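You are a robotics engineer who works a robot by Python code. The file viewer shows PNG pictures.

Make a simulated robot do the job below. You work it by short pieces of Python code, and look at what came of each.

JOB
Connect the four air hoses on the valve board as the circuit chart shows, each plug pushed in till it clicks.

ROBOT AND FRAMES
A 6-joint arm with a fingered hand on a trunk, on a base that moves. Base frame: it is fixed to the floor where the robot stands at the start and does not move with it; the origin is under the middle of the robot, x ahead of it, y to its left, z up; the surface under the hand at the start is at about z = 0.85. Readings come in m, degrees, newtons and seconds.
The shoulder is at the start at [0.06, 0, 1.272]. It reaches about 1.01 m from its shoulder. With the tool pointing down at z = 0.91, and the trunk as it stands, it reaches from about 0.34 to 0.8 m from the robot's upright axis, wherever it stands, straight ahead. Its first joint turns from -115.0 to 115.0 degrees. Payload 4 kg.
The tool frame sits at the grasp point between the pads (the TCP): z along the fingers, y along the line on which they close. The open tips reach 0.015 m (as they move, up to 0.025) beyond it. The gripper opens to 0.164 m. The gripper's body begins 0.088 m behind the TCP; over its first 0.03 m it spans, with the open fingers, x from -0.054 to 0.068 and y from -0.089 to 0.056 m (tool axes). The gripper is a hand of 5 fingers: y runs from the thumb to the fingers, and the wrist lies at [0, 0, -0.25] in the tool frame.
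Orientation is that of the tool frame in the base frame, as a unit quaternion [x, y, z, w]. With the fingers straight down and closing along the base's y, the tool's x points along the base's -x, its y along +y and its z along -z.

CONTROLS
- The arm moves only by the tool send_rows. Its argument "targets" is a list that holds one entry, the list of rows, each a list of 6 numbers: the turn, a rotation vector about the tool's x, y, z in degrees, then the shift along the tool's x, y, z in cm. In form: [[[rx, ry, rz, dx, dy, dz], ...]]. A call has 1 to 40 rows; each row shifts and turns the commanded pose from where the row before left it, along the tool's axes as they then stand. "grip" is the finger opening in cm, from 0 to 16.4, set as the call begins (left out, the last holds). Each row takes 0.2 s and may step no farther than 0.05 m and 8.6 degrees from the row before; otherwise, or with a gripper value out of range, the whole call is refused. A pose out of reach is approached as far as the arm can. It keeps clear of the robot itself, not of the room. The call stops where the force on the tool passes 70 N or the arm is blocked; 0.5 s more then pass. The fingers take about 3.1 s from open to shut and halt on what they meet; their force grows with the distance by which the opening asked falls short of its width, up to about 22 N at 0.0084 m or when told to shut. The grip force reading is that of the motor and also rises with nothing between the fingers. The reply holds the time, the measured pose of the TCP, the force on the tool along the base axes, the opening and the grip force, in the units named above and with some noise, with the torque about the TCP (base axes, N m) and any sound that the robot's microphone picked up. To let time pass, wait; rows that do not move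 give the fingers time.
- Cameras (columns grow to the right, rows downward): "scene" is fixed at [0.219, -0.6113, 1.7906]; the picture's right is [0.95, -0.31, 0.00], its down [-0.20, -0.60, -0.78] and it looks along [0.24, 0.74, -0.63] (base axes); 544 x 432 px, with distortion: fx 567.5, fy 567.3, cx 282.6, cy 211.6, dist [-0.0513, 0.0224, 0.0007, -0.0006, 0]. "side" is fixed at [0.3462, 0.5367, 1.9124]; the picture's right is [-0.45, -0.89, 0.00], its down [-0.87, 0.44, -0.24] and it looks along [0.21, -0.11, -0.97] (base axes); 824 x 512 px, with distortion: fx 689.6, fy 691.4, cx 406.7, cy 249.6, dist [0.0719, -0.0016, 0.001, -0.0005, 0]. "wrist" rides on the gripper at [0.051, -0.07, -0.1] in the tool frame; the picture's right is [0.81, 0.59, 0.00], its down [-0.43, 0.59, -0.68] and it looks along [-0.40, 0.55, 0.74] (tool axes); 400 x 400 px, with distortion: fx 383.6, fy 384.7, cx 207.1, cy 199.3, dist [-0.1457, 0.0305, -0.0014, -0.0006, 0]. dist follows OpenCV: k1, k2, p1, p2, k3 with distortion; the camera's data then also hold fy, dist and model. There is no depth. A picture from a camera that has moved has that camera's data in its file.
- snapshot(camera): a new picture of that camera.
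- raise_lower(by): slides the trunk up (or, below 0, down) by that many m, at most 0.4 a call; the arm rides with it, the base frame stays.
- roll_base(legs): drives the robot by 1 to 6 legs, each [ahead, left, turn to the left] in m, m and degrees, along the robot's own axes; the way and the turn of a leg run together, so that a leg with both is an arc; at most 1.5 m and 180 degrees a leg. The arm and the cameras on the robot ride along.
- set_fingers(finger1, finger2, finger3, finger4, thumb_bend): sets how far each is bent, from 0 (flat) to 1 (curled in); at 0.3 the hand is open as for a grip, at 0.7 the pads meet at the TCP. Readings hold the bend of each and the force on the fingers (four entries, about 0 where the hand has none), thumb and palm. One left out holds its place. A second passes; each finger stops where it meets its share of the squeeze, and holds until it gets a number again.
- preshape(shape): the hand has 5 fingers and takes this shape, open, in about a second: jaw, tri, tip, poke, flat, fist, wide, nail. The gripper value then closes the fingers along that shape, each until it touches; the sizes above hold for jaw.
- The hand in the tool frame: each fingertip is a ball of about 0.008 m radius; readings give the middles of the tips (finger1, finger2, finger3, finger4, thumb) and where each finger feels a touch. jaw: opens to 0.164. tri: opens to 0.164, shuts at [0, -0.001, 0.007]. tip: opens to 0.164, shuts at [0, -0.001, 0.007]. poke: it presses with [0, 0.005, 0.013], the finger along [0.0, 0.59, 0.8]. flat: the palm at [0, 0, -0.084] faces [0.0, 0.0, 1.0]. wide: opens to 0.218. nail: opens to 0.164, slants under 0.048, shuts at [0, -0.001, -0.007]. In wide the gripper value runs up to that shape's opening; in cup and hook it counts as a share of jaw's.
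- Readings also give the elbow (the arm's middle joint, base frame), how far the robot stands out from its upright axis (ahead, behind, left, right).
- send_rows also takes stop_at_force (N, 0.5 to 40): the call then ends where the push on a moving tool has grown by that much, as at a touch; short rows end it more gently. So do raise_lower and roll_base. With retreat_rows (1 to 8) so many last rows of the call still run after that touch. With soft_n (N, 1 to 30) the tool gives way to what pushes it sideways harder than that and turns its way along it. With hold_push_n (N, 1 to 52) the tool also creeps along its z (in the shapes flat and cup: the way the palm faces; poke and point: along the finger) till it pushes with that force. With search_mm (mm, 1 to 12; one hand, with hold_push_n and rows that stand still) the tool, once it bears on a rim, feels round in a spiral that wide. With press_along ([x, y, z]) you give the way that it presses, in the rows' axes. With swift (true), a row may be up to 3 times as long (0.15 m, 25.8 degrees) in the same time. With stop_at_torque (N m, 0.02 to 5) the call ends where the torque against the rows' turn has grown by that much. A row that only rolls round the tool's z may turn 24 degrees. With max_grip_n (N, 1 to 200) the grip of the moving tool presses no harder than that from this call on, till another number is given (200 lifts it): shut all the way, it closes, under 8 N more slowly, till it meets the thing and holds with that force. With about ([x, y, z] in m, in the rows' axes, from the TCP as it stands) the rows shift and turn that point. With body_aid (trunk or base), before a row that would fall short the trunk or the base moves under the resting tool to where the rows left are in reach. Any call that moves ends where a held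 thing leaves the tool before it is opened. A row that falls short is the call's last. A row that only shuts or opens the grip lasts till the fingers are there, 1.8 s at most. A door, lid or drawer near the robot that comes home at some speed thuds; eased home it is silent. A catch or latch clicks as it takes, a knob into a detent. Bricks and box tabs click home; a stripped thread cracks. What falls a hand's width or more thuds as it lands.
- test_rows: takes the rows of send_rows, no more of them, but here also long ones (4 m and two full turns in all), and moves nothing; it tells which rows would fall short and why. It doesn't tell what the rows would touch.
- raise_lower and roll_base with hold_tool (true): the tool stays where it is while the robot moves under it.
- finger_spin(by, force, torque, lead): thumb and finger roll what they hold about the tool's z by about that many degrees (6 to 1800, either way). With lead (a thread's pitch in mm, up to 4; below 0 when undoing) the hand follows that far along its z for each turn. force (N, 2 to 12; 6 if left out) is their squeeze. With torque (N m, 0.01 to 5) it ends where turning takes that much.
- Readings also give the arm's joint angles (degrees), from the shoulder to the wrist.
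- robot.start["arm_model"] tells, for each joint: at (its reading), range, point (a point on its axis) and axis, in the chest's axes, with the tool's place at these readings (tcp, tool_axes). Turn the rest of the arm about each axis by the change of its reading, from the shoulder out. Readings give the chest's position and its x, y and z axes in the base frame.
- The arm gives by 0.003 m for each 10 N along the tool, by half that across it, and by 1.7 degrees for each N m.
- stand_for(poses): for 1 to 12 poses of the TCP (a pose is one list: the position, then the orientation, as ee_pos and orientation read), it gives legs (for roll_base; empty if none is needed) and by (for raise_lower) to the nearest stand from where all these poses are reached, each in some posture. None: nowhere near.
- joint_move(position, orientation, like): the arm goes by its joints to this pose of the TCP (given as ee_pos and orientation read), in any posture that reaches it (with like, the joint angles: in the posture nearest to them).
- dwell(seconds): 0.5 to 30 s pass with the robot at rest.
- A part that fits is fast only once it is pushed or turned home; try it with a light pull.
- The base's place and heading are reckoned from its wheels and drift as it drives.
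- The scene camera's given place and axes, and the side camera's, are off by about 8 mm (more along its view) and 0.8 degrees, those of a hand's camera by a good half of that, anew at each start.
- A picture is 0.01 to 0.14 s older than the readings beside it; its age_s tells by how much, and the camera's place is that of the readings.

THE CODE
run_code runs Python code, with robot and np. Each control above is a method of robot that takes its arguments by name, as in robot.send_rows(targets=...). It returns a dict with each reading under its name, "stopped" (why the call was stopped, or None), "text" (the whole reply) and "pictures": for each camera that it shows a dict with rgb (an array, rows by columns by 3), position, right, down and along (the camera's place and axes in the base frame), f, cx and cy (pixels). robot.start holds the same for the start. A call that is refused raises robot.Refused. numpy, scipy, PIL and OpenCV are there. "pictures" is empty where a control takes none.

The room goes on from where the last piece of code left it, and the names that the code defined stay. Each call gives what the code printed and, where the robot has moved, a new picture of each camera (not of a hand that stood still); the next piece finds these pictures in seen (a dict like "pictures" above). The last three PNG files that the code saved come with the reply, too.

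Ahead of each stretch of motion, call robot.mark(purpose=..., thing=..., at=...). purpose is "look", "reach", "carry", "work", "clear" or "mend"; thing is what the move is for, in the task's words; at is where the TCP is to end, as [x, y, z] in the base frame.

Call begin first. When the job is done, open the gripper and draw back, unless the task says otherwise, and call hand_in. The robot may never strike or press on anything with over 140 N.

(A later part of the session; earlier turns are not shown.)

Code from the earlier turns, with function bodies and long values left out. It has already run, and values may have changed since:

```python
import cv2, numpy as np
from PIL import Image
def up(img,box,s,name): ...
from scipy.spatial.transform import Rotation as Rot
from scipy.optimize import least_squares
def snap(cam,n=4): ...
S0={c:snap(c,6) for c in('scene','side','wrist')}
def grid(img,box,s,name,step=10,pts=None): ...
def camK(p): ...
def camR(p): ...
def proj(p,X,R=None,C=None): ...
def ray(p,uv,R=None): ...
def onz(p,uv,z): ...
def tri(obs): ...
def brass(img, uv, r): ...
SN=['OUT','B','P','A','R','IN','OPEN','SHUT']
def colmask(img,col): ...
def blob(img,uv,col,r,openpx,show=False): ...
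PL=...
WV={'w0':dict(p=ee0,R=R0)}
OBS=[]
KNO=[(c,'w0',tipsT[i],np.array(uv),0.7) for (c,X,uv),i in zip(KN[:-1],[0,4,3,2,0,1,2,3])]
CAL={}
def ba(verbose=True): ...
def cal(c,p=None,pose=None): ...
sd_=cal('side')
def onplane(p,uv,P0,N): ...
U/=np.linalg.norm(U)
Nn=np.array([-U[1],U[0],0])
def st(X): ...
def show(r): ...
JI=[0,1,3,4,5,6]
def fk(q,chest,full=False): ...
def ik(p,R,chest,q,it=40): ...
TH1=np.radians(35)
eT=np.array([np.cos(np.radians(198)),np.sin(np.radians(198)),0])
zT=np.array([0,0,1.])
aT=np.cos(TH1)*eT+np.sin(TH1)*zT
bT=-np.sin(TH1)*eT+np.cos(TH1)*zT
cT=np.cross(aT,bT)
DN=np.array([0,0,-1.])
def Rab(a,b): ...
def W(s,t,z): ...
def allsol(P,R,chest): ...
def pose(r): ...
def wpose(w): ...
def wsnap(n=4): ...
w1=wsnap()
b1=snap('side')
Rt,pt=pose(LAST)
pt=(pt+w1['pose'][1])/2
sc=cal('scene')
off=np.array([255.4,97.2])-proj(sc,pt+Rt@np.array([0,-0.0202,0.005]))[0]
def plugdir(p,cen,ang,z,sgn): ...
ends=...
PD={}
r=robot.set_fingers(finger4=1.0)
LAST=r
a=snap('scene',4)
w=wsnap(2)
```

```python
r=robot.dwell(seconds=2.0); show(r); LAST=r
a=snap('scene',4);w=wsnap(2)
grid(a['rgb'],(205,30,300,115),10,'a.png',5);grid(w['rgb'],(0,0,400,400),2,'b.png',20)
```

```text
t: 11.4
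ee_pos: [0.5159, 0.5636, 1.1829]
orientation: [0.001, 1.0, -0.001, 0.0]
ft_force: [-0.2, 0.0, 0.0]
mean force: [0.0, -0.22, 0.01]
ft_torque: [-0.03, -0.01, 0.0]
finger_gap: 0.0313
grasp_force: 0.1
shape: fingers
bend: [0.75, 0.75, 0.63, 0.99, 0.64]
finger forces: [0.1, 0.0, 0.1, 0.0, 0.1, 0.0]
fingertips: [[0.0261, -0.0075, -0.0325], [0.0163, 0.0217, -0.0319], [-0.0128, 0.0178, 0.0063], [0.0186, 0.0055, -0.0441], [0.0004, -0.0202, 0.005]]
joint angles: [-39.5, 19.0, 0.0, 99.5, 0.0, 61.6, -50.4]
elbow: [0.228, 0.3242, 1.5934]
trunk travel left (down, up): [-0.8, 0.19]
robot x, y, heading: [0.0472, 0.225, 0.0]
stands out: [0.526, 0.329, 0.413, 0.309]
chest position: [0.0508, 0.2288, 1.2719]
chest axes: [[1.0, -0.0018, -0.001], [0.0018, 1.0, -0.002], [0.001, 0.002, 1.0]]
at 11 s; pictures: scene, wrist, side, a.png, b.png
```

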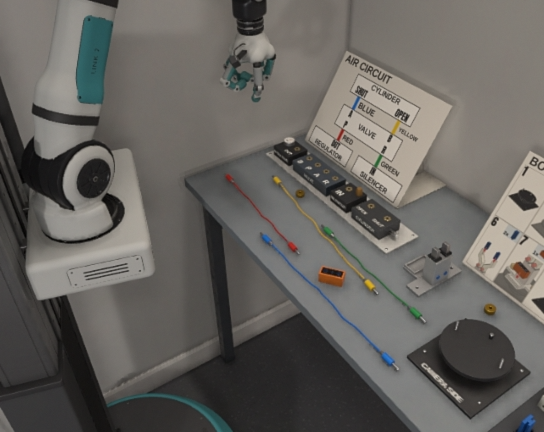

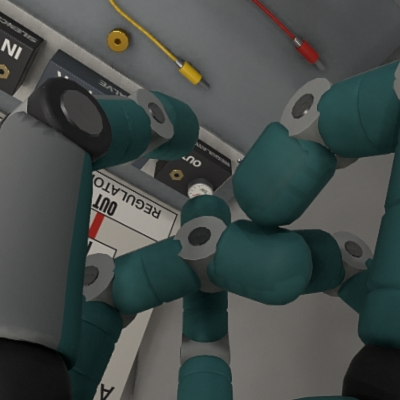

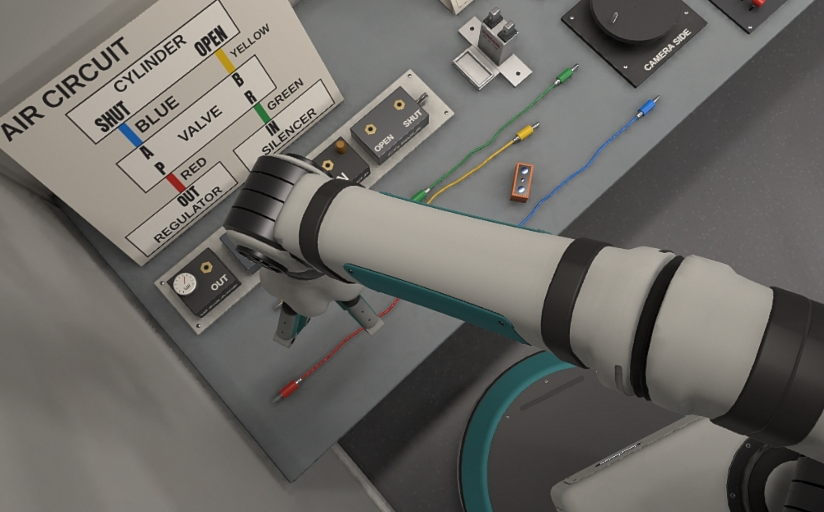

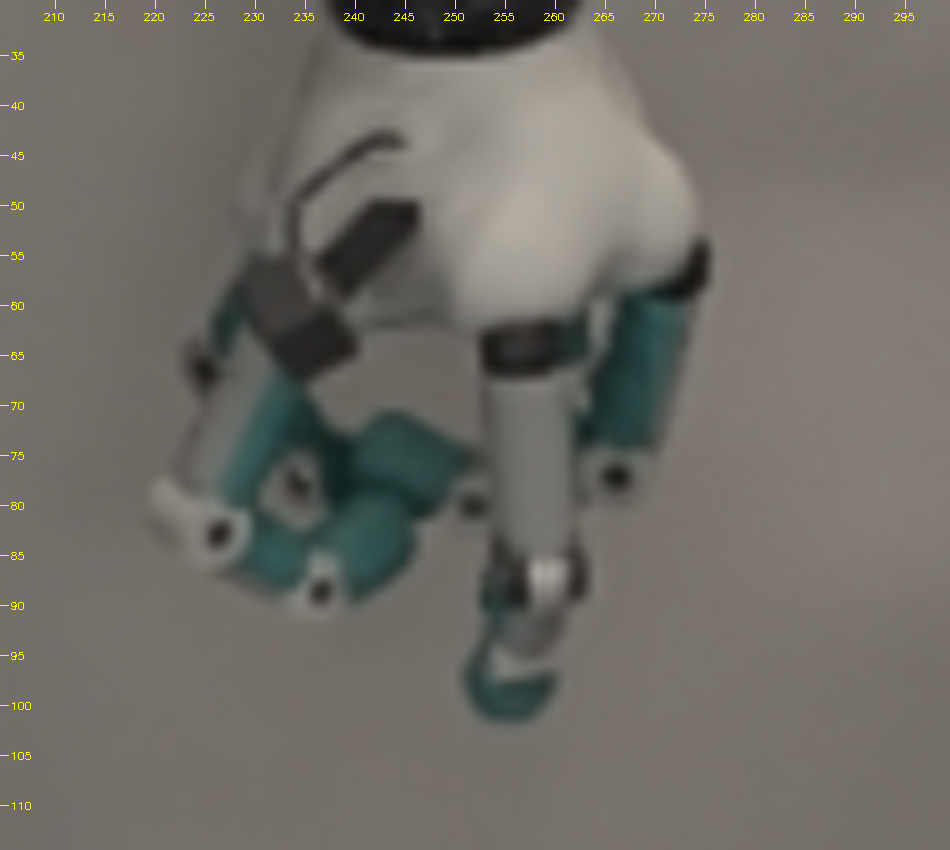

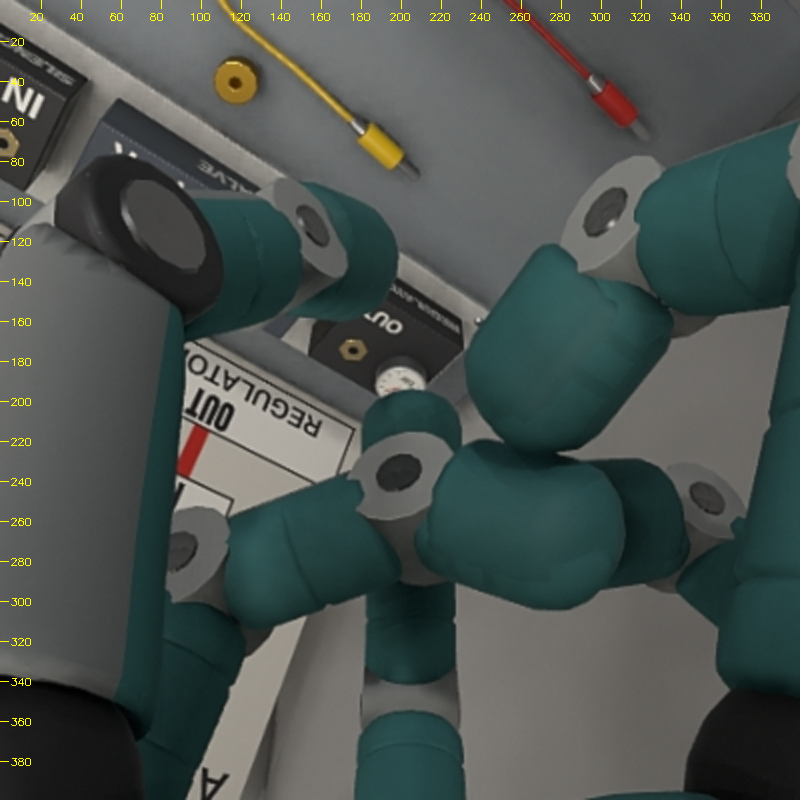

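```python
def setgrip(th):
    global TH1,eT,aT,bT,cT
    TH1=np.radians(th);eT=np.array([np.cos(np.radians(18)),np.sin(np.radians(18)),0])
    aT=np.cos(TH1)*eT+np.sin(TH1)*zT;bT=-np.sin(TH1)*eT+np.cos(TH1)*zT;cT=np.cross(aT,bT)
setgrip(47);PP=-0.0045*eT+0.002*zT
# add the view from the new stand to the adjustment
WV['w0'].update(sp=0.003,sr=0.25)
WV['w1']=dict(p=(np.array(LAST['ee_pos'])+w1['pose'][1])/2,R=Rot.from_quat([0.0008,1,-0.0013,-0.0003]).as_matrix(),sp=0.001,sr=0.15)
OBS+=[('w1','OUT',brass(w1['rgb'],(176.5,174.5),11),0.3),('w1','yelL',blob(w1['rgb'],(190,72),'yellow',20,6)[0],0.5),('w1','redL',blob(w1['rgb'],(308,52),'red',20,6)[0],0.5),('w1','nut',np.array([117.3,40.8]),0.5),('w1','scr3',np.array([239.3,160.3]),0.7)]
OBS+=[('side','bluR',blob(b1['rgb'],(646.5,107),'blue',14,4)[0],0.5)]
KNO+=[('scene','w1',np.array([0,-0.0202,0.005]),np.array([255.4,97.2]),0.7)]
ba()
CH=np.array(LAST['chest position'])
picks={n:(CAL['X'][n],Rab(PD[n],DN)) for n in PL}
ins={n:(CAL['X'][n]+[0,0,0.015],Rab(DN,Nn)) for n in SN}
for n,(P_,R_) in list(picks.items())+list(ins.items()):
    print('  ',n,[q.round().astype(int).tolist() for q in allsol(P_,R_,CH)])
def projT(X): return proj(S0['wrist'],X,CAL['Rm'],CAL['Cm'])
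pts=[]
for da,db in((0,0),(0.03,0.02),(0.055,0.04),(0.08,0.07)):
    pts+=list(projT([PP+aT*(da+k)+bT*db for k in(-0.02,-0.011,0,0.013,0.029)]))
grid(w['rgb'],(0,0,400,400),2,'b.png',20,pts)
```

```text
cost 10.739743409290261 102 cam [-0.34  0.62 -0.2   0.14  0.7   0.29 -0.16 -0.32  0.46] [  0.5   8.4  -3.7   0.3   5.8 -10.1   0.3   2.2   2.1] sd mount [1.6 1.5 1.6]
OUT [0.6802 0.7235 0.8938] [2.2 2.7 2.8]
B [0.6972 0.6648 0.8938] [2.2 2.5 2.8]
P [0.7082 0.6269 0.8938] [2.2 2.4 2.8]
A [0.7192 0.589  0.8938] [2.2 2.4 2.8]
R [0.7301 0.5511 0.8938] [2.2 2.3 2.8]
IN [0.7465 0.4944 0.8938] [2.3 2.2 2.8]
OPEN [0.7712 0.4092 0.8938] [2.4 2.2 2.8]
SHUT [0.7881 0.3505 0.8938] [2.5 2.3 2.8]
bluL [0.4928 0.4076 0.8631] [2.1 2.1 2.8]
bluR [ 0.6177 -0.0105  0.863 ] [3.1 2.9 2.8]
grnL [0.6463 0.3866 0.863 ] [2.3 2.2 2.8]
grnR [0.7261 0.0788 0.863 ] [3.1 2.7 2.8]
hole [0.7652 0.1449 0.8602] [3.  2.6 3.3]
nut [0.6311 0.5552 0.8664] [2.1 2.2 3. ]
redL [0.4667 0.69   0.8631] [2.  2.6 2.8]
redR [0.5438 0.3611 0.863 ] [2.2 2.1 2.8]
scr1 [0.7559 0.2817 0.8609] [2.7 2.4 3.2]
scr2 [0.841  0.3062 0.8619] [3.  2.5 3.4]
scr3 [0.6131 0.7738 0.8607] [2.3 3.1 3.4]
scr4 [ 0.696  -0.016   0.8608] [3.3 2.9 3.4]
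yelL [0.5906 0.6341 0.8631] [2.1 2.4 2.8]
yelR [0.6674 0.1846 0.8631] [2.7 2.4 2.8]
[('side', 'tip', [-0.7, -0.9])]
   redL [[-36, 61, 101, -86, -43, 98], [-36, 61, 101, 94, 43, -82]]
   redR [[-38, 62, 98, 129, -58, 51], [-38, 62, 98, -51, 58, -129]]
   yelL [[-24, 66, 86, -102, -46, 110], [-24, 66, 86, 78, 46, -70]]
   yelR [[-15, 65, 89, 116, -54, 40], [-15, 65, 89, -64, 54, -140]]
   grnL [[2, 68, 82, -125, -60, 106], [2, 68, 82, 55, 60, -74]]
   grnR [[-3, 68, 83, 107, -49, 32], [-3, 68, 83, -73, 49, -148]]
   bluL [[-1, 58, 112, -113, -50, 85], [-1, 58, 112, 67, 50, -95]]
   bluR [[8, 59, 107, 77, -42, 53], [8, 59, 107, -103, 42, -127]]
   OUT [[-48, 64, 80, 84, -21, -167], [-48, 64, 80, -96, 21, 13]]
   B [[-43, 61, 88, 67, -20, -154], [-43, 61, 88, -113, 20, 26]]
   P [[-39, 59, 92, 56, -19, -145], [-39, 59, 92, -124, 19, 35]]
   A [[-35, 58, 95, 45, -19, -137], [-35, 58, 95, -135, 19, 43]]
   R [[-31, 57, 97, 34, -19, -130], [-31, 57, 97, -146, 19, 50]]
   IN [[-25, 55, 100, 19, -19, -120], [-25, 55, 100, -161, 19, 60]]
   OPEN [[-15, 55, 101, -2, -19, -107], [-15, 55, 101, 178, 19, 73]]
   SHUT [[-8, 55, 100, -16, -19, -98], [-8, 55, 100, 164, 19, 82]]
at 11 s; pictures: b.png
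```

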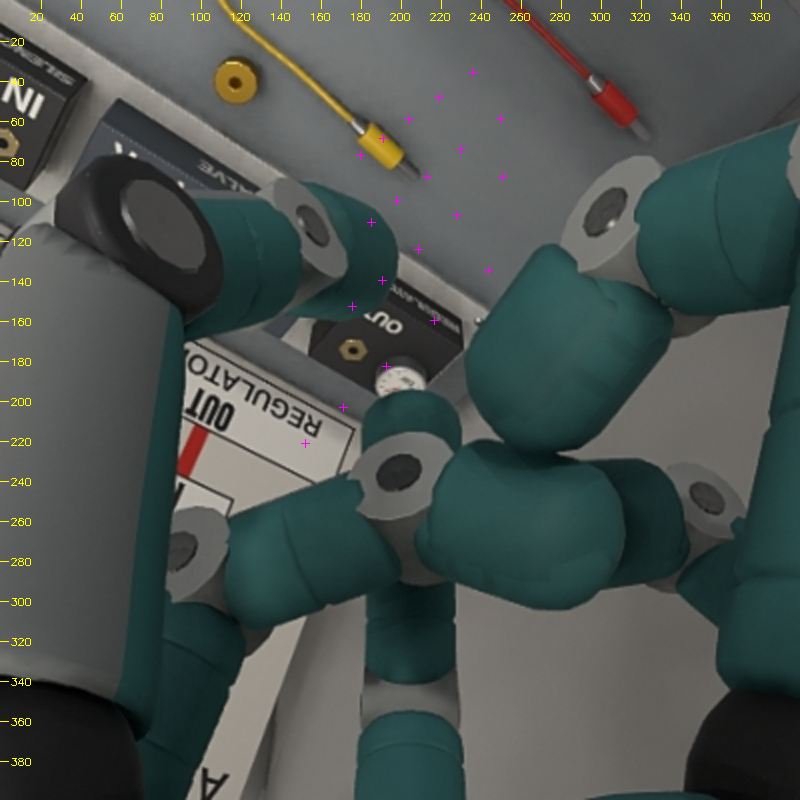

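```python
from scipy.spatial.transform import Slerp
from scipy.interpolate import CubicSpline
ST={'R':Rot.from_quat([0.001,1,-0.001,0]).as_matrix(),'p':np.array([0.5159,0.5632,1.1829])}
def torows(poses):
    R,p=ST['R'],ST['p'];rows=[]
    for R2,p2 in poses:
        rows.append([round(float(v),4) for v in np.r_[np.degrees(Rot.from_matrix(R.T@R2).as_rotvec()),100*R.T@(p2-p)]]);R,p=R2,p2
    return rows
def resample(dense,vmax=0.04,wmax=7.5,ease=(2,3),minrows=1):
    # dense: list of (R,p); rows evenly in 'effort' with eased ends
    c=[0]
    for (Ra,pa),(Rb,pb) in zip(dense[:-1],dense[1:]):
        c.append(c[-1]+max(np.linalg.norm(pb-pa)/vmax,np.degrees(Rot.from_matrix(Ra.T@Rb).magnitude())/wmax,1e-9))
    c=np.array(c);n=max(minrows,int(np.ceil(c[-1])))
    while True:
        w=np.array([min(1,(i+1)/(ease[0]+1),(n-i)/(ease[1]+1)) for i in range(n)])
        if w.sum()>=c[-1]: break
        n+=1
    s=np.clip(np.cumsum(w)/w.sum()*c[-1],0,c[-1])
    Rs=Slerp(c,Rot.from_matrix(np.array([d[0] for d in dense])))(s).as_matrix();P_=np.array([d[1] for d in dense])
    return [(Rs[i],np.array([np.interp(s[i],c,P_[:,k]) for k in range(3)])) for i in range(n)]
def bez(pts,u):
    pts=[np.array(p,float) for p in pts]
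    while len(pts)>1: pts=[a*(1-u)+b*u for a,b in zip(pts[:-1],pts[1:])]
    return pts[0]
def sstep(u,a=0,b=1): x=np.clip((u-a)/(b-a),0,1);return x*x*(3-2*x)
def pinch(): return ST['p']+ST['R']@PP
def path(ctrl,R1,ra=0,rb=1,N=120):
    # pinch point along a Bezier curve from where it is; turn between ra and rb
    sl=Slerp([0,1],Rot.from_matrix(np.array([ST['R'],R1])));out=[]
    for u in np.linspace(0,1,N):
        R=sl(np.clip((u-ra)/(rb-ra),0,1)).as_matrix();out.append((R,bez([pinch()]+ctrl,u)-R@PP))
    return out
def joints(poses):
    q=np.array(LAST['joint angles'])[JI];ch=np.array(LAST['chest position']);out=[]
    for R,p in poses: q,e=ik(p,R,ch,q);out.append(q.copy())
    return np.array(out)
def brief(r):
    print({k:r.get(k) for k in('t','stopped','ee_pos','ft_force','mean force','ft_torque','finger_gap','bend','finger forces','joint angles')})
    print('tips',r['fingertips'][2],r['fingertips'][4],[l for l in r['text'].split('\n') if l.split(':')[0] not in r or l.startswith(('sound','touch','heard'))], [ (k,r[k]) for k in r if k not in robot.start and k not in('mean force',)])
def go(poses,**kw):
    global LAST
    r=robot.send_rows(targets=[torows(poses)],**kw);LAST=r
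    if r['stopped']: ST['R'],ST['p']=pose(r)
    else: ST['R'],ST['p']=poses[-1]
    R,p=pose(r);brief(r);print('read-cmd mm',((p-ST['p'])*1e3).round(1),'deg',np.degrees(Rot.from_matrix(R@ST['R'].T).as_rotvec()).round(2))
    return r
P_,R_=picks['yelR'];tgt=P_-0.06*PD['yelR']+[0,0,0.038]
ps=resample(path([tgt-0.05*PD['yelR']+[0,0,0.07],tgt],R_,0,0.85))
print(len(ps));print(joints(ps).round()[::3]);print(robot.test_rows(targets=[torows(ps)])['text'])
robot.mark(purpose='reach',thing='yellow hose plug',at=[float(v) for v in ps[-1][1]])
r=go(ps)
```

```text
20
[[ -39.   20.   99.   -0.   62.  -53.]
 [ -32.   28.   97.   -4.   65.  -76.]
 [ -27.   37.   93.  -12.   68.  -96.]
 [ -25.   45.   89.  -22.   68. -113.]
 [ -23.   52.   88.  -34.   67. -127.]
 [ -23.   56.   90.  -47.   63. -138.]
 [ -21.   60.   91.  -57.   59. -142.]]
every row is in reach
fingertips at the last pose, as now bent (base frame): [[0.672, 0.252, 0.944], [0.641, 0.247, 0.944], [0.637, 0.238, 0.897], [0.655, 0.26, 0.951], [0.677, 0.245, 0.898]]
{'t': 15.7, 'stopped': None, 'ee_pos': [0.6578, 0.2411, 0.9055], 'ft_force': [-0.4, 0.5, -0.3], 'mean force': None, 'ft_torque': [0.01, 0.02, 0.0], 'finger_gap': 0.0313, 'bend': [0.75, 0.75, 0.63, 1.0, 0.64], 'finger forces': [0.0, 0.1, 0.1, 0.1, 0.0, 0.1], 'joint angles': [-20.7, 60.2, 0.0, 91.1, -57.6, 58.3, -141.6]}
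tips [-0.0128, 0.0178, 0.0063] [0.0004, -0.0202, 0.005] [] [("joints allow a turn about the tool's z of", [310.0, -30.0])]
read-cmd mm [-0.3 -1.2 -0.2] deg [-0.19  0.14 -0.07]
at 16 s; pictures: scene, wrist, side
```

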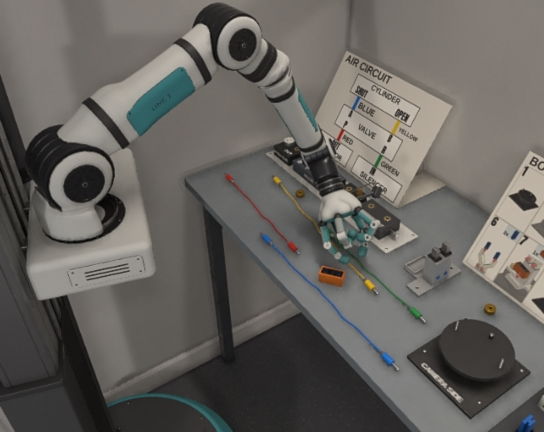

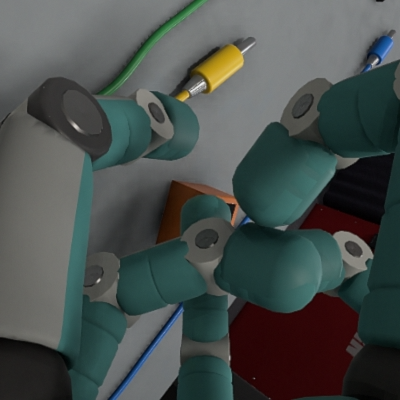

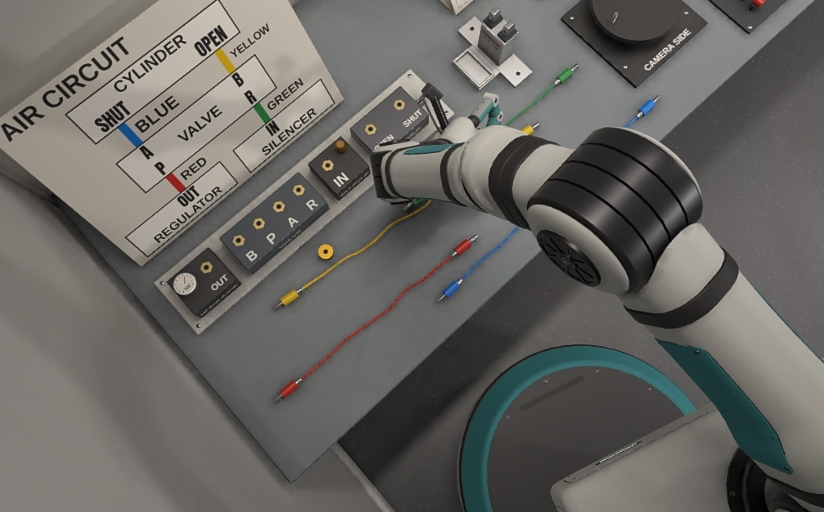

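```python
def view(name=None):
    w=wsnap(4); Rr,pr=pose(LAST)
    # blend commanded pose with the two noisy readings
    R=Rot.from_matrix(np.array([ST['R'],Rr,w['pose'][0]])).mean().as_matrix(); p=(ST['p']+pr+w['pose'][1])/3
    w['est']=(R,p); w['cmd']=(ST['R'].copy(),ST['p'].copy())
    if name: WV[name]=dict(R=R,p=p,sp=0.0008,sr=0.15); PICS[name]=w
    print('pic-cmd',((w['pose'][1]-ST['p'])*1e3).round(1))
    return w
PICS={}
w2=view('w2');c=cal('wrist',w2,w2['est'])
pr=proj(c,[CAL['X']['yelR']+PD['yelR']*k for k in(-0.021,-0.012,0,0.012,0.029)]+[CAL['X']['bluR']]);print(pr)
grid(w2['rgb'],(150,10,290,130),8,'a.png',10,pr)
grid(w2['rgb'],(0,0,400,400),2,'b.png',20,pr)
a=snap('scene');grid(a['rgb'],(300,180,400,300),8,'c.png',10,proj(cal('scene'),w2['est'][1]+np.array(LAST['fingertips'])@w2['est'][0].T))
```

```text
pic-cmd [ 1.  -4.3  2.8]
[[189.3708 107.7294]
 [202.3258  97.1982]
 [218.7223  83.949 ]
 [234.158   71.5573]
 [254.4766  55.3658]
 [384.1326  58.553 ]]
at 16 s; pictures: a.png, b.png, c.png
```

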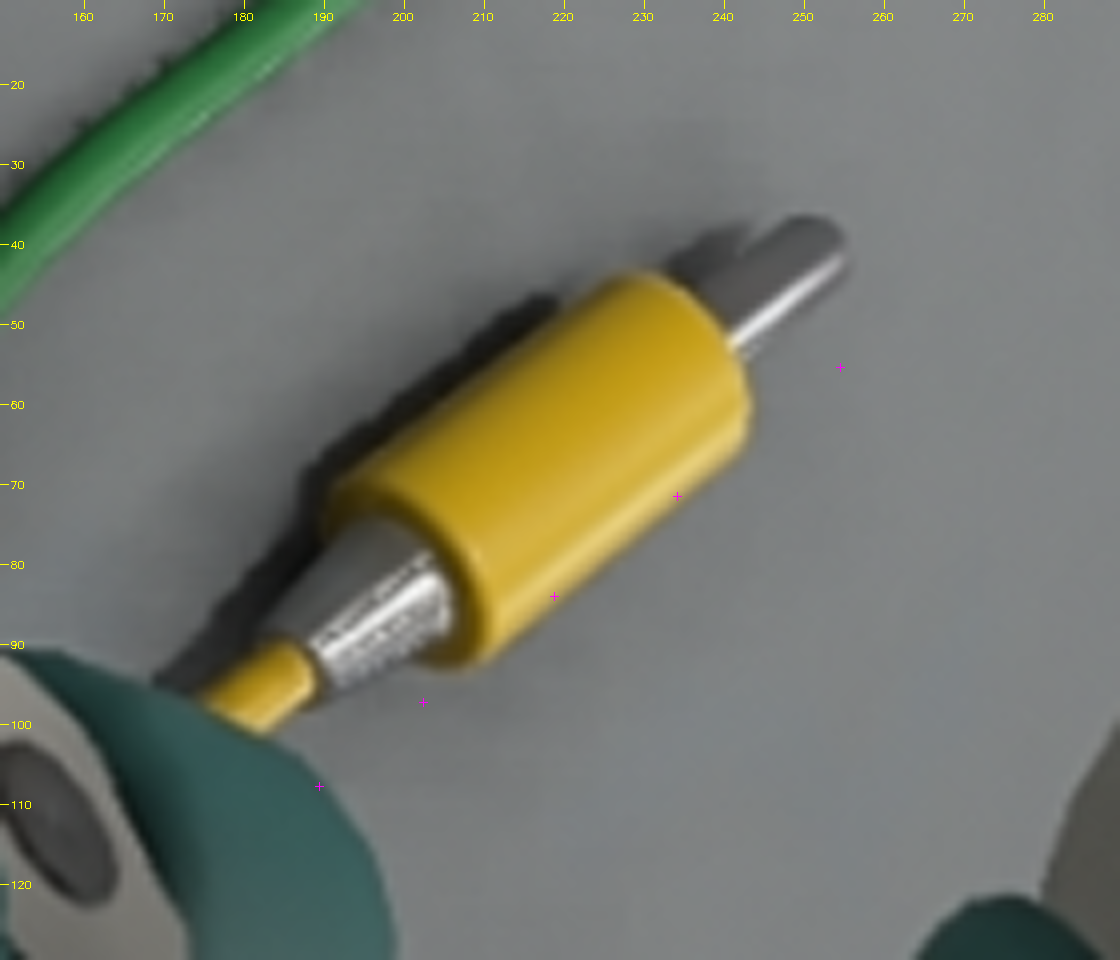

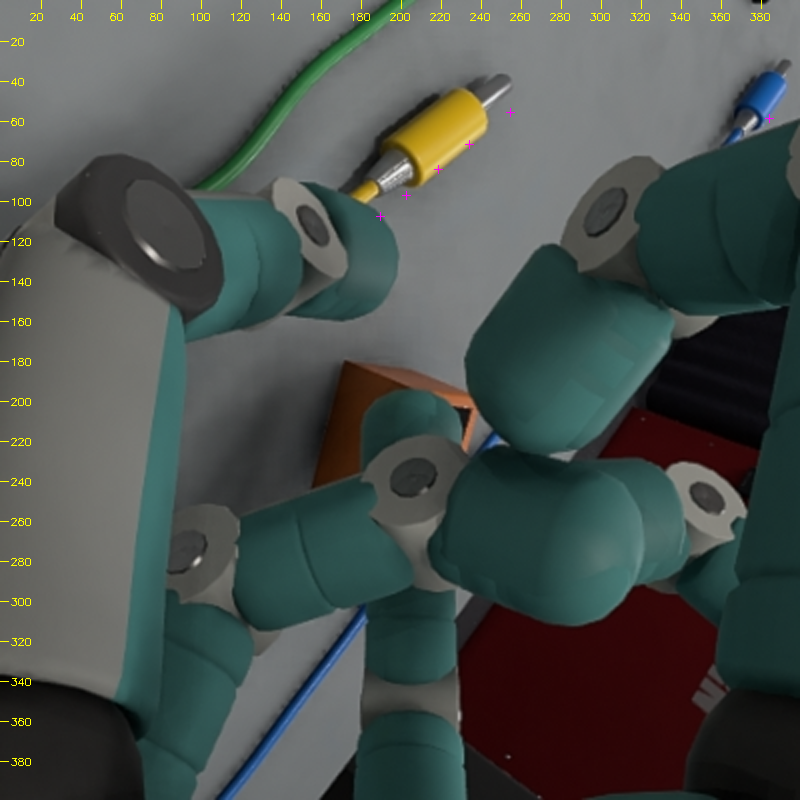

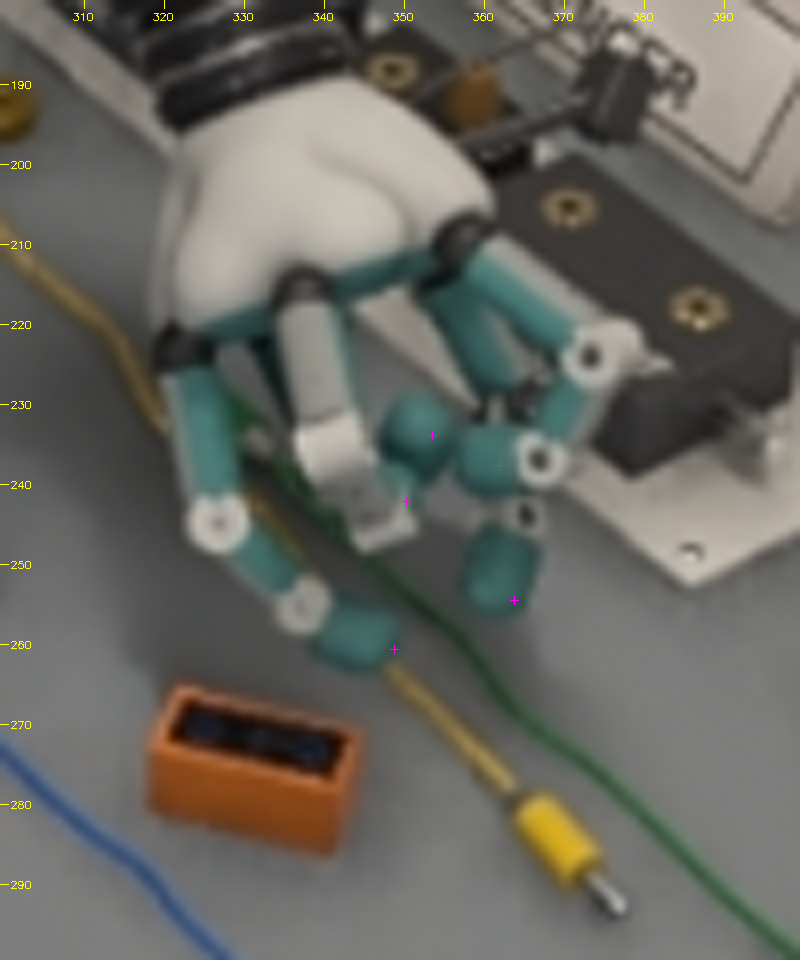

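```python
Rr,pr=pose(LAST)
print('cam in tool',Rr.T@(w2['position']-pr),'world diff vs nominal',w2['position']-pr-Rr@np.array([0.051,-0.07,-0.1]),np.degrees(Rot.from_matrix(w2['pose'][0]@Rr.T).as_rotvec()))
q=np.array(LAST['joint angles'])[JI];p,R=fk(q,np.zeros(3));CA=np.array(LAST['chest axes']).T;print('fk',np.array(LAST['chest position'])+CA@p-pr,LAST['chest position'],LAST['chest axes'])
def chroma(img,col):
    c=img.astype(np.float32);Rr,G,B=c[...,0],c[...,1],c[...,2]
    g={'red':Rr-(G+B)/2,'green':G-(Rr+B)/2-0.8*np.maximum(B-Rr,0),'blue':B-(Rr+G)/2,'yellow':(Rr+G)/2-B}[col]
    return g/(c.mean(-1)+40)
def cylpts(X,a,r,k0,k1,n=40):
    u=np.cross(a,[0.3,0.5,0.8]);u/=np.linalg.norm(u);v=np.cross(a,u);t=np.linspace(0,2*np.pi,n,endpoint=False)
    ring=r*(np.cos(t)[:,None]*u+np.sin(t)[:,None]*v)
    return np.r_[X+a*k0+ring,X+a*k1+ring]
def hull(uv): return cv2.convexHull(uv.astype(np.float32)).reshape(-1,2)
def sdist(H,pts): return np.array([cv2.pointPolygonTest(H.reshape(-1,1,2),(float(x),float(y)),True) for x,y in pts])
def edgepts(img,col,uv,r,th=None,openpx=0):
    s=4;x0=max(int(uv[0])-r,0);y0=max(int(uv[1])-r,0)
    g=cv2.resize(chroma(img,col)[y0:y0+2*r,x0:x0+2*r],None,fx=s,fy=s,interpolation=cv2.INTER_CUBIC)
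    if th is None: th=0.42*np.percentile(g,96)
    m=(g>th).astype(np.uint8);m=cv2.morphologyEx(m,cv2.MORPH_CLOSE,np.ones((7,7),np.uint8))
    cs,_=cv2.findContours(m,cv2.RETR_EXTERNAL,cv2.CHAIN_APPROX_NONE);ctr=(float(uv[0]-x0+.5)*s,float(uv[1]-y0+.5)*s)
    k=max(cs,key=lambda q:cv2.pointPolygonTest(q,ctr,True)).reshape(-1,2)[::4]
    return (k+0.5)/s-0.5+[x0,y0]
def drawpoly(c,H,box,s,col=(255,0,255)):
    cv2.polylines(c,[np.round((H-np.array(box[:2])+0.5)*s).astype(np.int32)],True,col,1)
E=edgepts(w2['rgb'],'yellow',(218,67),45)
Hh=hull(E);E=E[sdist(Hh,E)<0.8]
c=cal('wrist',w2,w2['cmd'])
def f(x):
    a=np.array([np.cos(x[2]),np.sin(x[2]),0]);return sdist(hull(proj(c,cylpts(np.array([x[0],x[1],0.863]),a,x[3],-x[4]/2,x[4]/2))),E)
X0=onz(c,(218,67),0.863)[0]
s=least_squares(f,[X0[0],X0[1],np.arctan2(PD['yelR'][1],PD['yelR'][0]),0.0065,0.025],x_scale=[1e-3,1e-3,.02,1e-3,1e-3],diff_step=None,loss='soft_l1',f_scale=0.5,jac=lambda x:np.array([(f(x+d)-f(x-d))/(2*np.abs(d).sum()) for d in np.diag([1e-4,1e-4,3e-3,1e-4,1e-4])]).T)
print(s.x,np.abs(s.fun).mean(),np.degrees(s.x[2]),np.degrees(np.arctan2(PD['yelR'][1],PD['yelR'][0])))
Xc=np.array([s.x[0],s.x[1],0.863]);a_=np.array([np.cos(s.x[2]),np.sin(s.x[2]),0]);uvc=proj(c,Xc)[0];print(uvc)
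box=(150,10,290,130);im=grid(w2['rgb'],box,8,None)
drawpoly(im,hull(proj(c,cylpts(Xc,a_,s.x[3],-s.x[4]/2,s.x[4]/2))),box,8);drawpoly(im,hull(proj(c,cylpts(Xc,a_,0.003,0.012,0.028))),box,8,(0,255,255));Image.fromarray(im).save('a.png')
print(blob(w2['rgb'],(381,48),'blue',18,7))
```

```text
cam in tool [ 0.0534 -0.0697 -0.1017] world diff vs nominal [ 0.0005 -0.0003  0.0028] [-0.0558  0.1742  0.1115]
fk [-0.0009 -0.0017  0.0013] [0.0515, 0.2282, 1.2713] [[1.0, -0.0018, -0.002], [0.0018, 1.0, -0.0015], [0.002, 0.0015, 1.0]]
[ 0.6751  0.1861 -1.3994  0.0062  0.0229] 0.19863358297835187 -80.18084785196449 -80.87182793470507
[217.6323  67.874 ]
(array([383.2822,  46.8579]), np.float64(-57.54565439767635), array([13.919 , 22.9653]))
at 16 s; pictures: a.png
```

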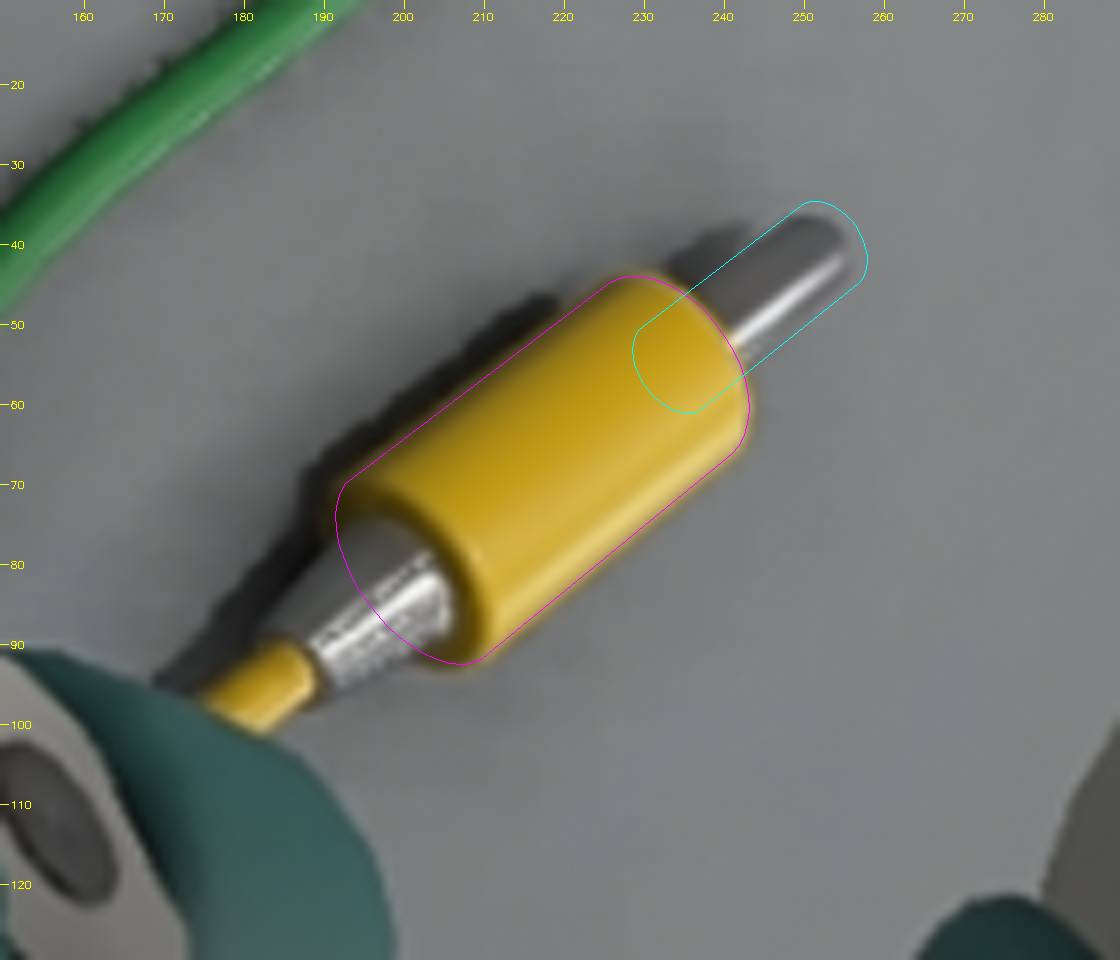

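```python
def view(name=None):
    w=wsnap(4); Rr,pr=pose(LAST)
    R=Rot.from_matrix(np.array([ST['R'],ST['R'],Rr])).mean().as_matrix(); p=(2*ST['p']+pr)/3
    w['est']=(R,p); w['cmd']=(ST['R'].copy(),ST['p'].copy())
    if name: WV[name]=dict(R=R,p=p,sp=0.0008,sr=0.15); PICS[name]=w
    return w
WV['w2'].update(R=Rot.from_matrix(np.array([ST['R'],ST['R'],Rr])).mean().as_matrix(),p=(2*ST['p']+pr)/3)
OBS+=[('w2','yelR',uvc,0.5),('w2','bluR',np.array([383.0,47.3]),0.7)]
ft=np.array(LAST['fingertips'])
KNO+=[('scene','w2',ft[4],np.array([361.3,252.3]),0.8),('scene','w2',ft[2],np.array([345.3,259.3]),0.8),('scene','w2',ft[3],np.array([351.8,232.8]),0.8),('scene','w2',ft[0],np.array([360.7,237.0]),0.8)]
ba()
```

```text
cost 18.118112683150066 114 cam [-0.29  0.6   0.03  0.01  1.06  0.47 -0.14 -0.41  0.51] [ 0.7  1.8 -0.  -2.9  1.4 -8.5 -1.1  2.6  2.2] sd mount [1.3 1.3 1.4]
OUT [0.6832 0.7257 0.8903] [1.6 1.6 1.5]
B [0.7005 0.6667 0.8903] [1.5 1.5 1.5]
P [0.7117 0.6286 0.8903] [1.4 1.4 1.5]
A [0.7229 0.5905 0.8903] [1.4 1.3 1.5]
R [0.734  0.5524 0.8903] [1.3 1.3 1.5]
IN [0.7508 0.4954 0.8903] [1.2 1.2 1.5]
OPEN [0.7759 0.4097 0.8903] [1.2 1.2 1.5]
SHUT [0.7932 0.3508 0.8903] [1.2 1.2 1.5]
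bluL [0.4957 0.4072 0.859 ] [1.2 1.3 1.3]
bluR [ 0.6234 -0.0126  0.8586] [1.5 1.7 1.3]
grnL [0.6504 0.3866 0.859 ] [1.2 1.2 1.3]
grnR [0.7318 0.0775 0.8589] [1.5 1.6 1.3]
hole [0.771  0.144  0.8562] [1.5 1.5 2. ]
nut [0.6343 0.556  0.8628] [1.4 1.3 1.9]
redL [0.4683 0.6913 0.859 ] [1.5 1.7 1.3]
redR [0.5472 0.3606 0.8589] [1.1 1.2 1.3]
scr1 [0.7611 0.2816 0.8571] [1.4 1.4 2.1]
scr2 [0.8467 0.3066 0.8583] [1.6 1.5 2.2]
scr3 [0.6156 0.7763 0.8567] [1.8 2.  2.2]
scr4 [ 0.702  -0.0179  0.8563] [1.7 1.7 1.9]
yelL [0.5933 0.6355 0.859 ] [1.4 1.4 1.4]
yelR [0.6722 0.1834 0.8591] [1.1 1.3 1.3]
[('side', 'tip', [-0.9, -0.9]), ('side', 'tip', [0.3, 1.0]), ('scene', 'tip', [-0.6, -0.8]), ('scene', 'tip', [0.1, 1.0]), ('scene', 'tip', [1.2, 0.1]), ('scene', 'tip', [-1.2, -0.4]), ('wrist', 'tip', [0.6, -1.8])]
at 16 s; pictures: none, as the robot has not moved
```

```python
RB,LB=0.0065,0.024
def numjac(f,steps): return lambda x:np.array([(f(x+d)-f(x-d))/(2*np.abs(d).sum()) for d in np.diag(steps)]).T
def fit_table(w,col,X0,a0,z,pose_=None,keep=None,free_z=False,name='a.png'):
    c=cal('wrist',w,pose_ or w['cmd']);uv=proj(c,X0)[0]
    E=edgepts(w['rgb'],col,uv,50)
    H0=hull(proj(c,cylpts(X0,a0,RB+0.003,-LB/2-0.003,LB/2+0.004)));E=E[sdist(H0,E)>0]
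    E=E[sdist(hull(E),E)<0.8]
    if keep: E=E[keep(E)]
    def f(x):
        a=np.array([np.cos(x[2]),np.sin(x[2]),0]);return np.r_[sdist(hull(proj(c,cylpts(np.array([x[0],x[1],x[3]]),a,RB,-LB/2,LB/2))),E),(x[3]-z)/(1 if free_z else 2e-5)]
    s=least_squares(f,[X0[0],X0[1],np.arctan2(a0[1],a0[0]),z],x_scale=[1e-3,1e-3,.02,1e-3],loss='soft_l1',f_scale=0.5,jac=numjac(f,[1e-4,1e-4,3e-3,1e-4]))
    X=s.x[[0,1,3]];a=np.array([np.cos(s.x[2]),np.sin(s.x[2]),0]);uv=proj(c,X)[0]
    box=(max(int(uv[0])-75,0),max(int(uv[1])-65,0),min(int(uv[0])+75,400),min(int(uv[1])+65,400));im=grid(w['rgb'],box,6,None)
    drawpoly(im,hull(proj(c,cylpts(X,a,RB,-LB/2,LB/2))),box,6);drawpoly(im,hull(proj(c,cylpts(X,a,0.003,LB/2,LB/2+0.016))),box,6,(0,255,255))
    for q in E: cv2.circle(im,tuple(np.round((q-box[:2]+0.5)*6).astype(int).tolist()),1,(255,255,255),-1)
    if name: Image.fromarray(im).save(name)
    print('fit',X,'head',np.degrees(s.x[2]).round(1),'res',np.abs(s.fun).mean().round(2),len(E))
    return X,a
X,a=fit_table(w2,'yellow',CAL['X']['yelR'],PD['yelR'],0.858,free_z=True)
X,a=fit_table(w2,'yellow',CAL['X']['yelR'],PD['yelR'],0.858)
R_=Rab(a,DN);tgt=X-0.003*a;tgt[2]=0.8515+0.008+0.0039+0.005
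ps=resample(path([tgt+[0,0,0.022],tgt],R_),vmax=0.022,ease=(1,2));print(len(ps))
robot.mark(purpose='reach',thing='yellow hose plug',at=[float(v) for v in ps[-1][1]])
r=go(ps);w3=view('w3')
X3,a3=fit_table(w3,'yellow',X,a,0.858,name='b.png')
```

```text
fit [0.672  0.1818 0.857 ] head -80.2 res 0.19 110
fit [0.6724 0.1828 0.858 ] head -80.3 res 0.22 110
5
{'t': 17.1, 'stopped': None, 'ee_pos': [0.6723, 0.1826, 0.8757], 'ft_force': [1.0, -0.1, 5.2], 'mean force': None, 'ft_torque': [0.1, 0.3, -0.04], 'finger_gap': 0.0313, 'bend': [0.75, 0.75, 0.64, 1.0, 0.64], 'finger forces': [0.1, 0.1, 4.6, 0.1, 0.1, 0.0], 'joint angles': [-14.5, 64.0, 0.0, 89.5, -63.4, 54.5, -141.6]}
tips [-0.0106, 0.0177, 0.0066] [0.0004, -0.0202, 0.005] ['touch: [-, -, [-0.0351, 0.0399, -0.0258], -, -]'] [('touch', [None, None, [-0.0351, 0.0399, -0.0258], None, None]), ("joints allow a turn about the tool's z of", [310.0, -30.0])]
read-cmd mm [ 0.1 -1.6  2.6] deg [-0.16  0.39 -0.35]
fit [0.6743 0.1826 0.858 ] head -79.9 res 0.47 105
at 17 s; pictures: scene, wrist, side, a.png, b.png
```

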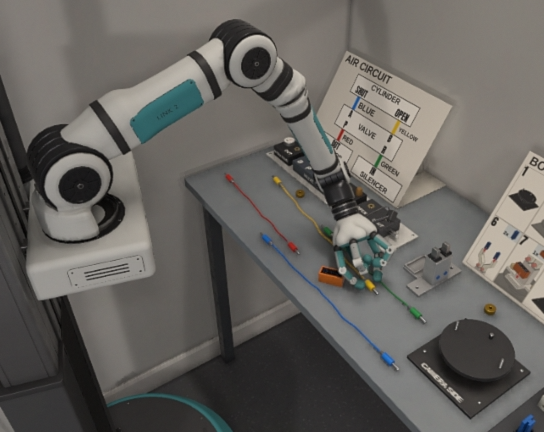

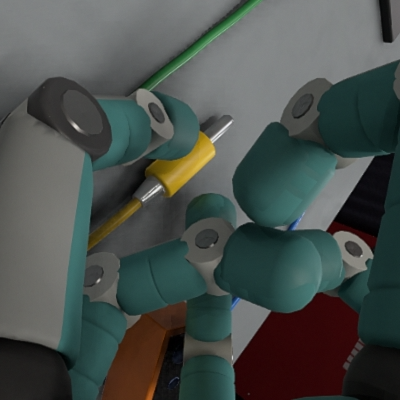

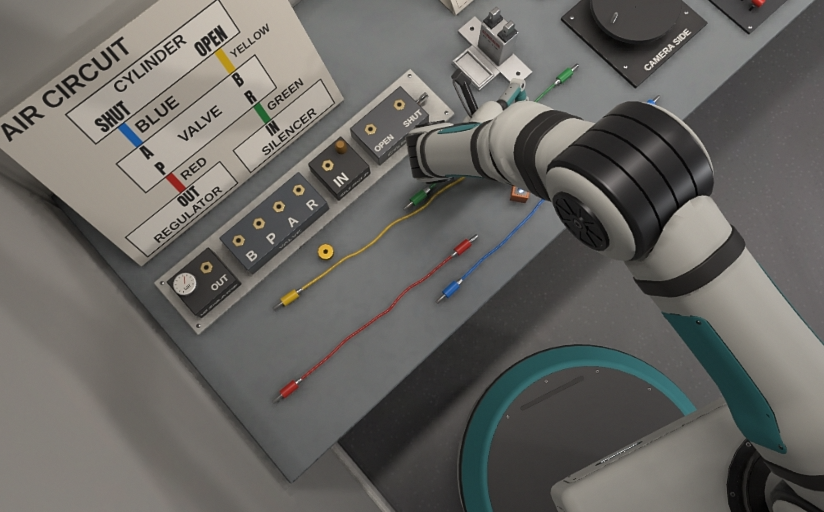

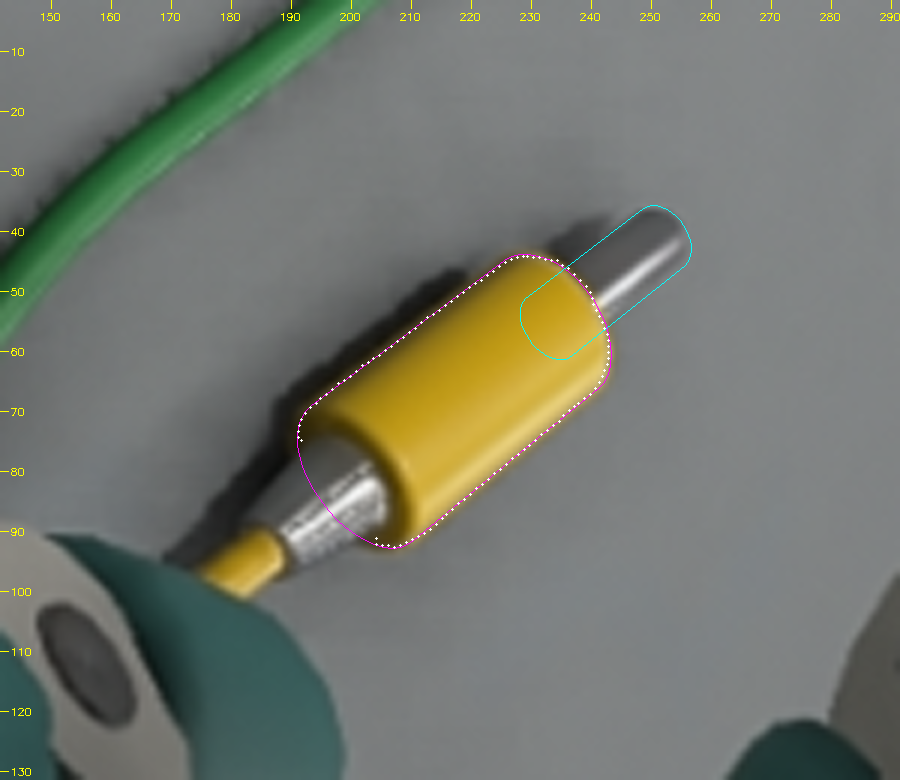

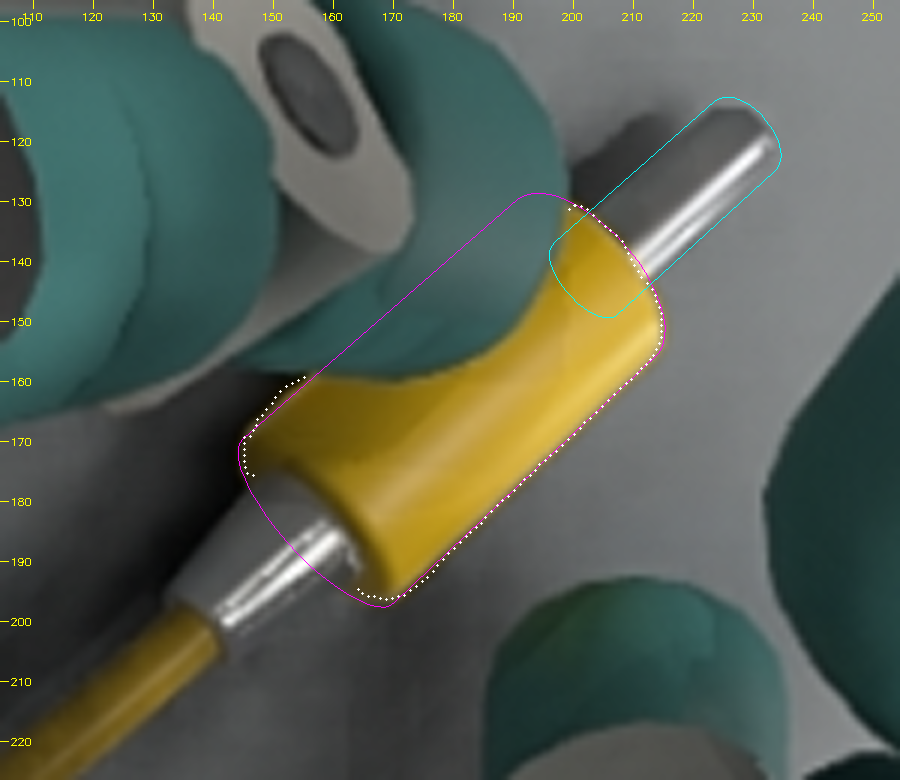

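```python
a=snap('scene');b=snap('side')
A=grid(S0['scene']['rgb'],(305,225,400,305),7,None);B=grid(a['rgb'],(305,225,400,305),7,None);Image.fromarray(np.hstack([A,B])).save('a.png')
A=grid(b1['rgb'],(490,150,560,220),8,None);B=grid(b['rgb'],(490,150,560,220),8,None);Image.fromarray(np.hstack([A,B])).save('b.png')
XS=np.array([CAL['X'][n] for n in SN]);U=XS[-1]-XS[0];U[2]=0;U/=np.linalg.norm(U);Nn=np.array([-U[1],U[0],0])
Rr,pr=pose(LAST);T=pr+Rr@np.array(LAST['touch'][2]);print(T,st(T),st(X))
sd_=cal('side');sc=cal('scene')
print(st(onz(sd_,[(517,162),(533.5,164.5),(527.5,197.5),(511,195)],0.879)))
```

```text
[0.6188 0.2074 0.8782] [[ 0.4792 -0.2077]] [[ 0.518  -0.1632]]
[[ 0.4646 -0.1946]
 [ 0.4805 -0.2151]
 [ 0.4356 -0.2473]
 [ 0.4198 -0.2271]]
at 17 s; pictures: a.png, b.png
```

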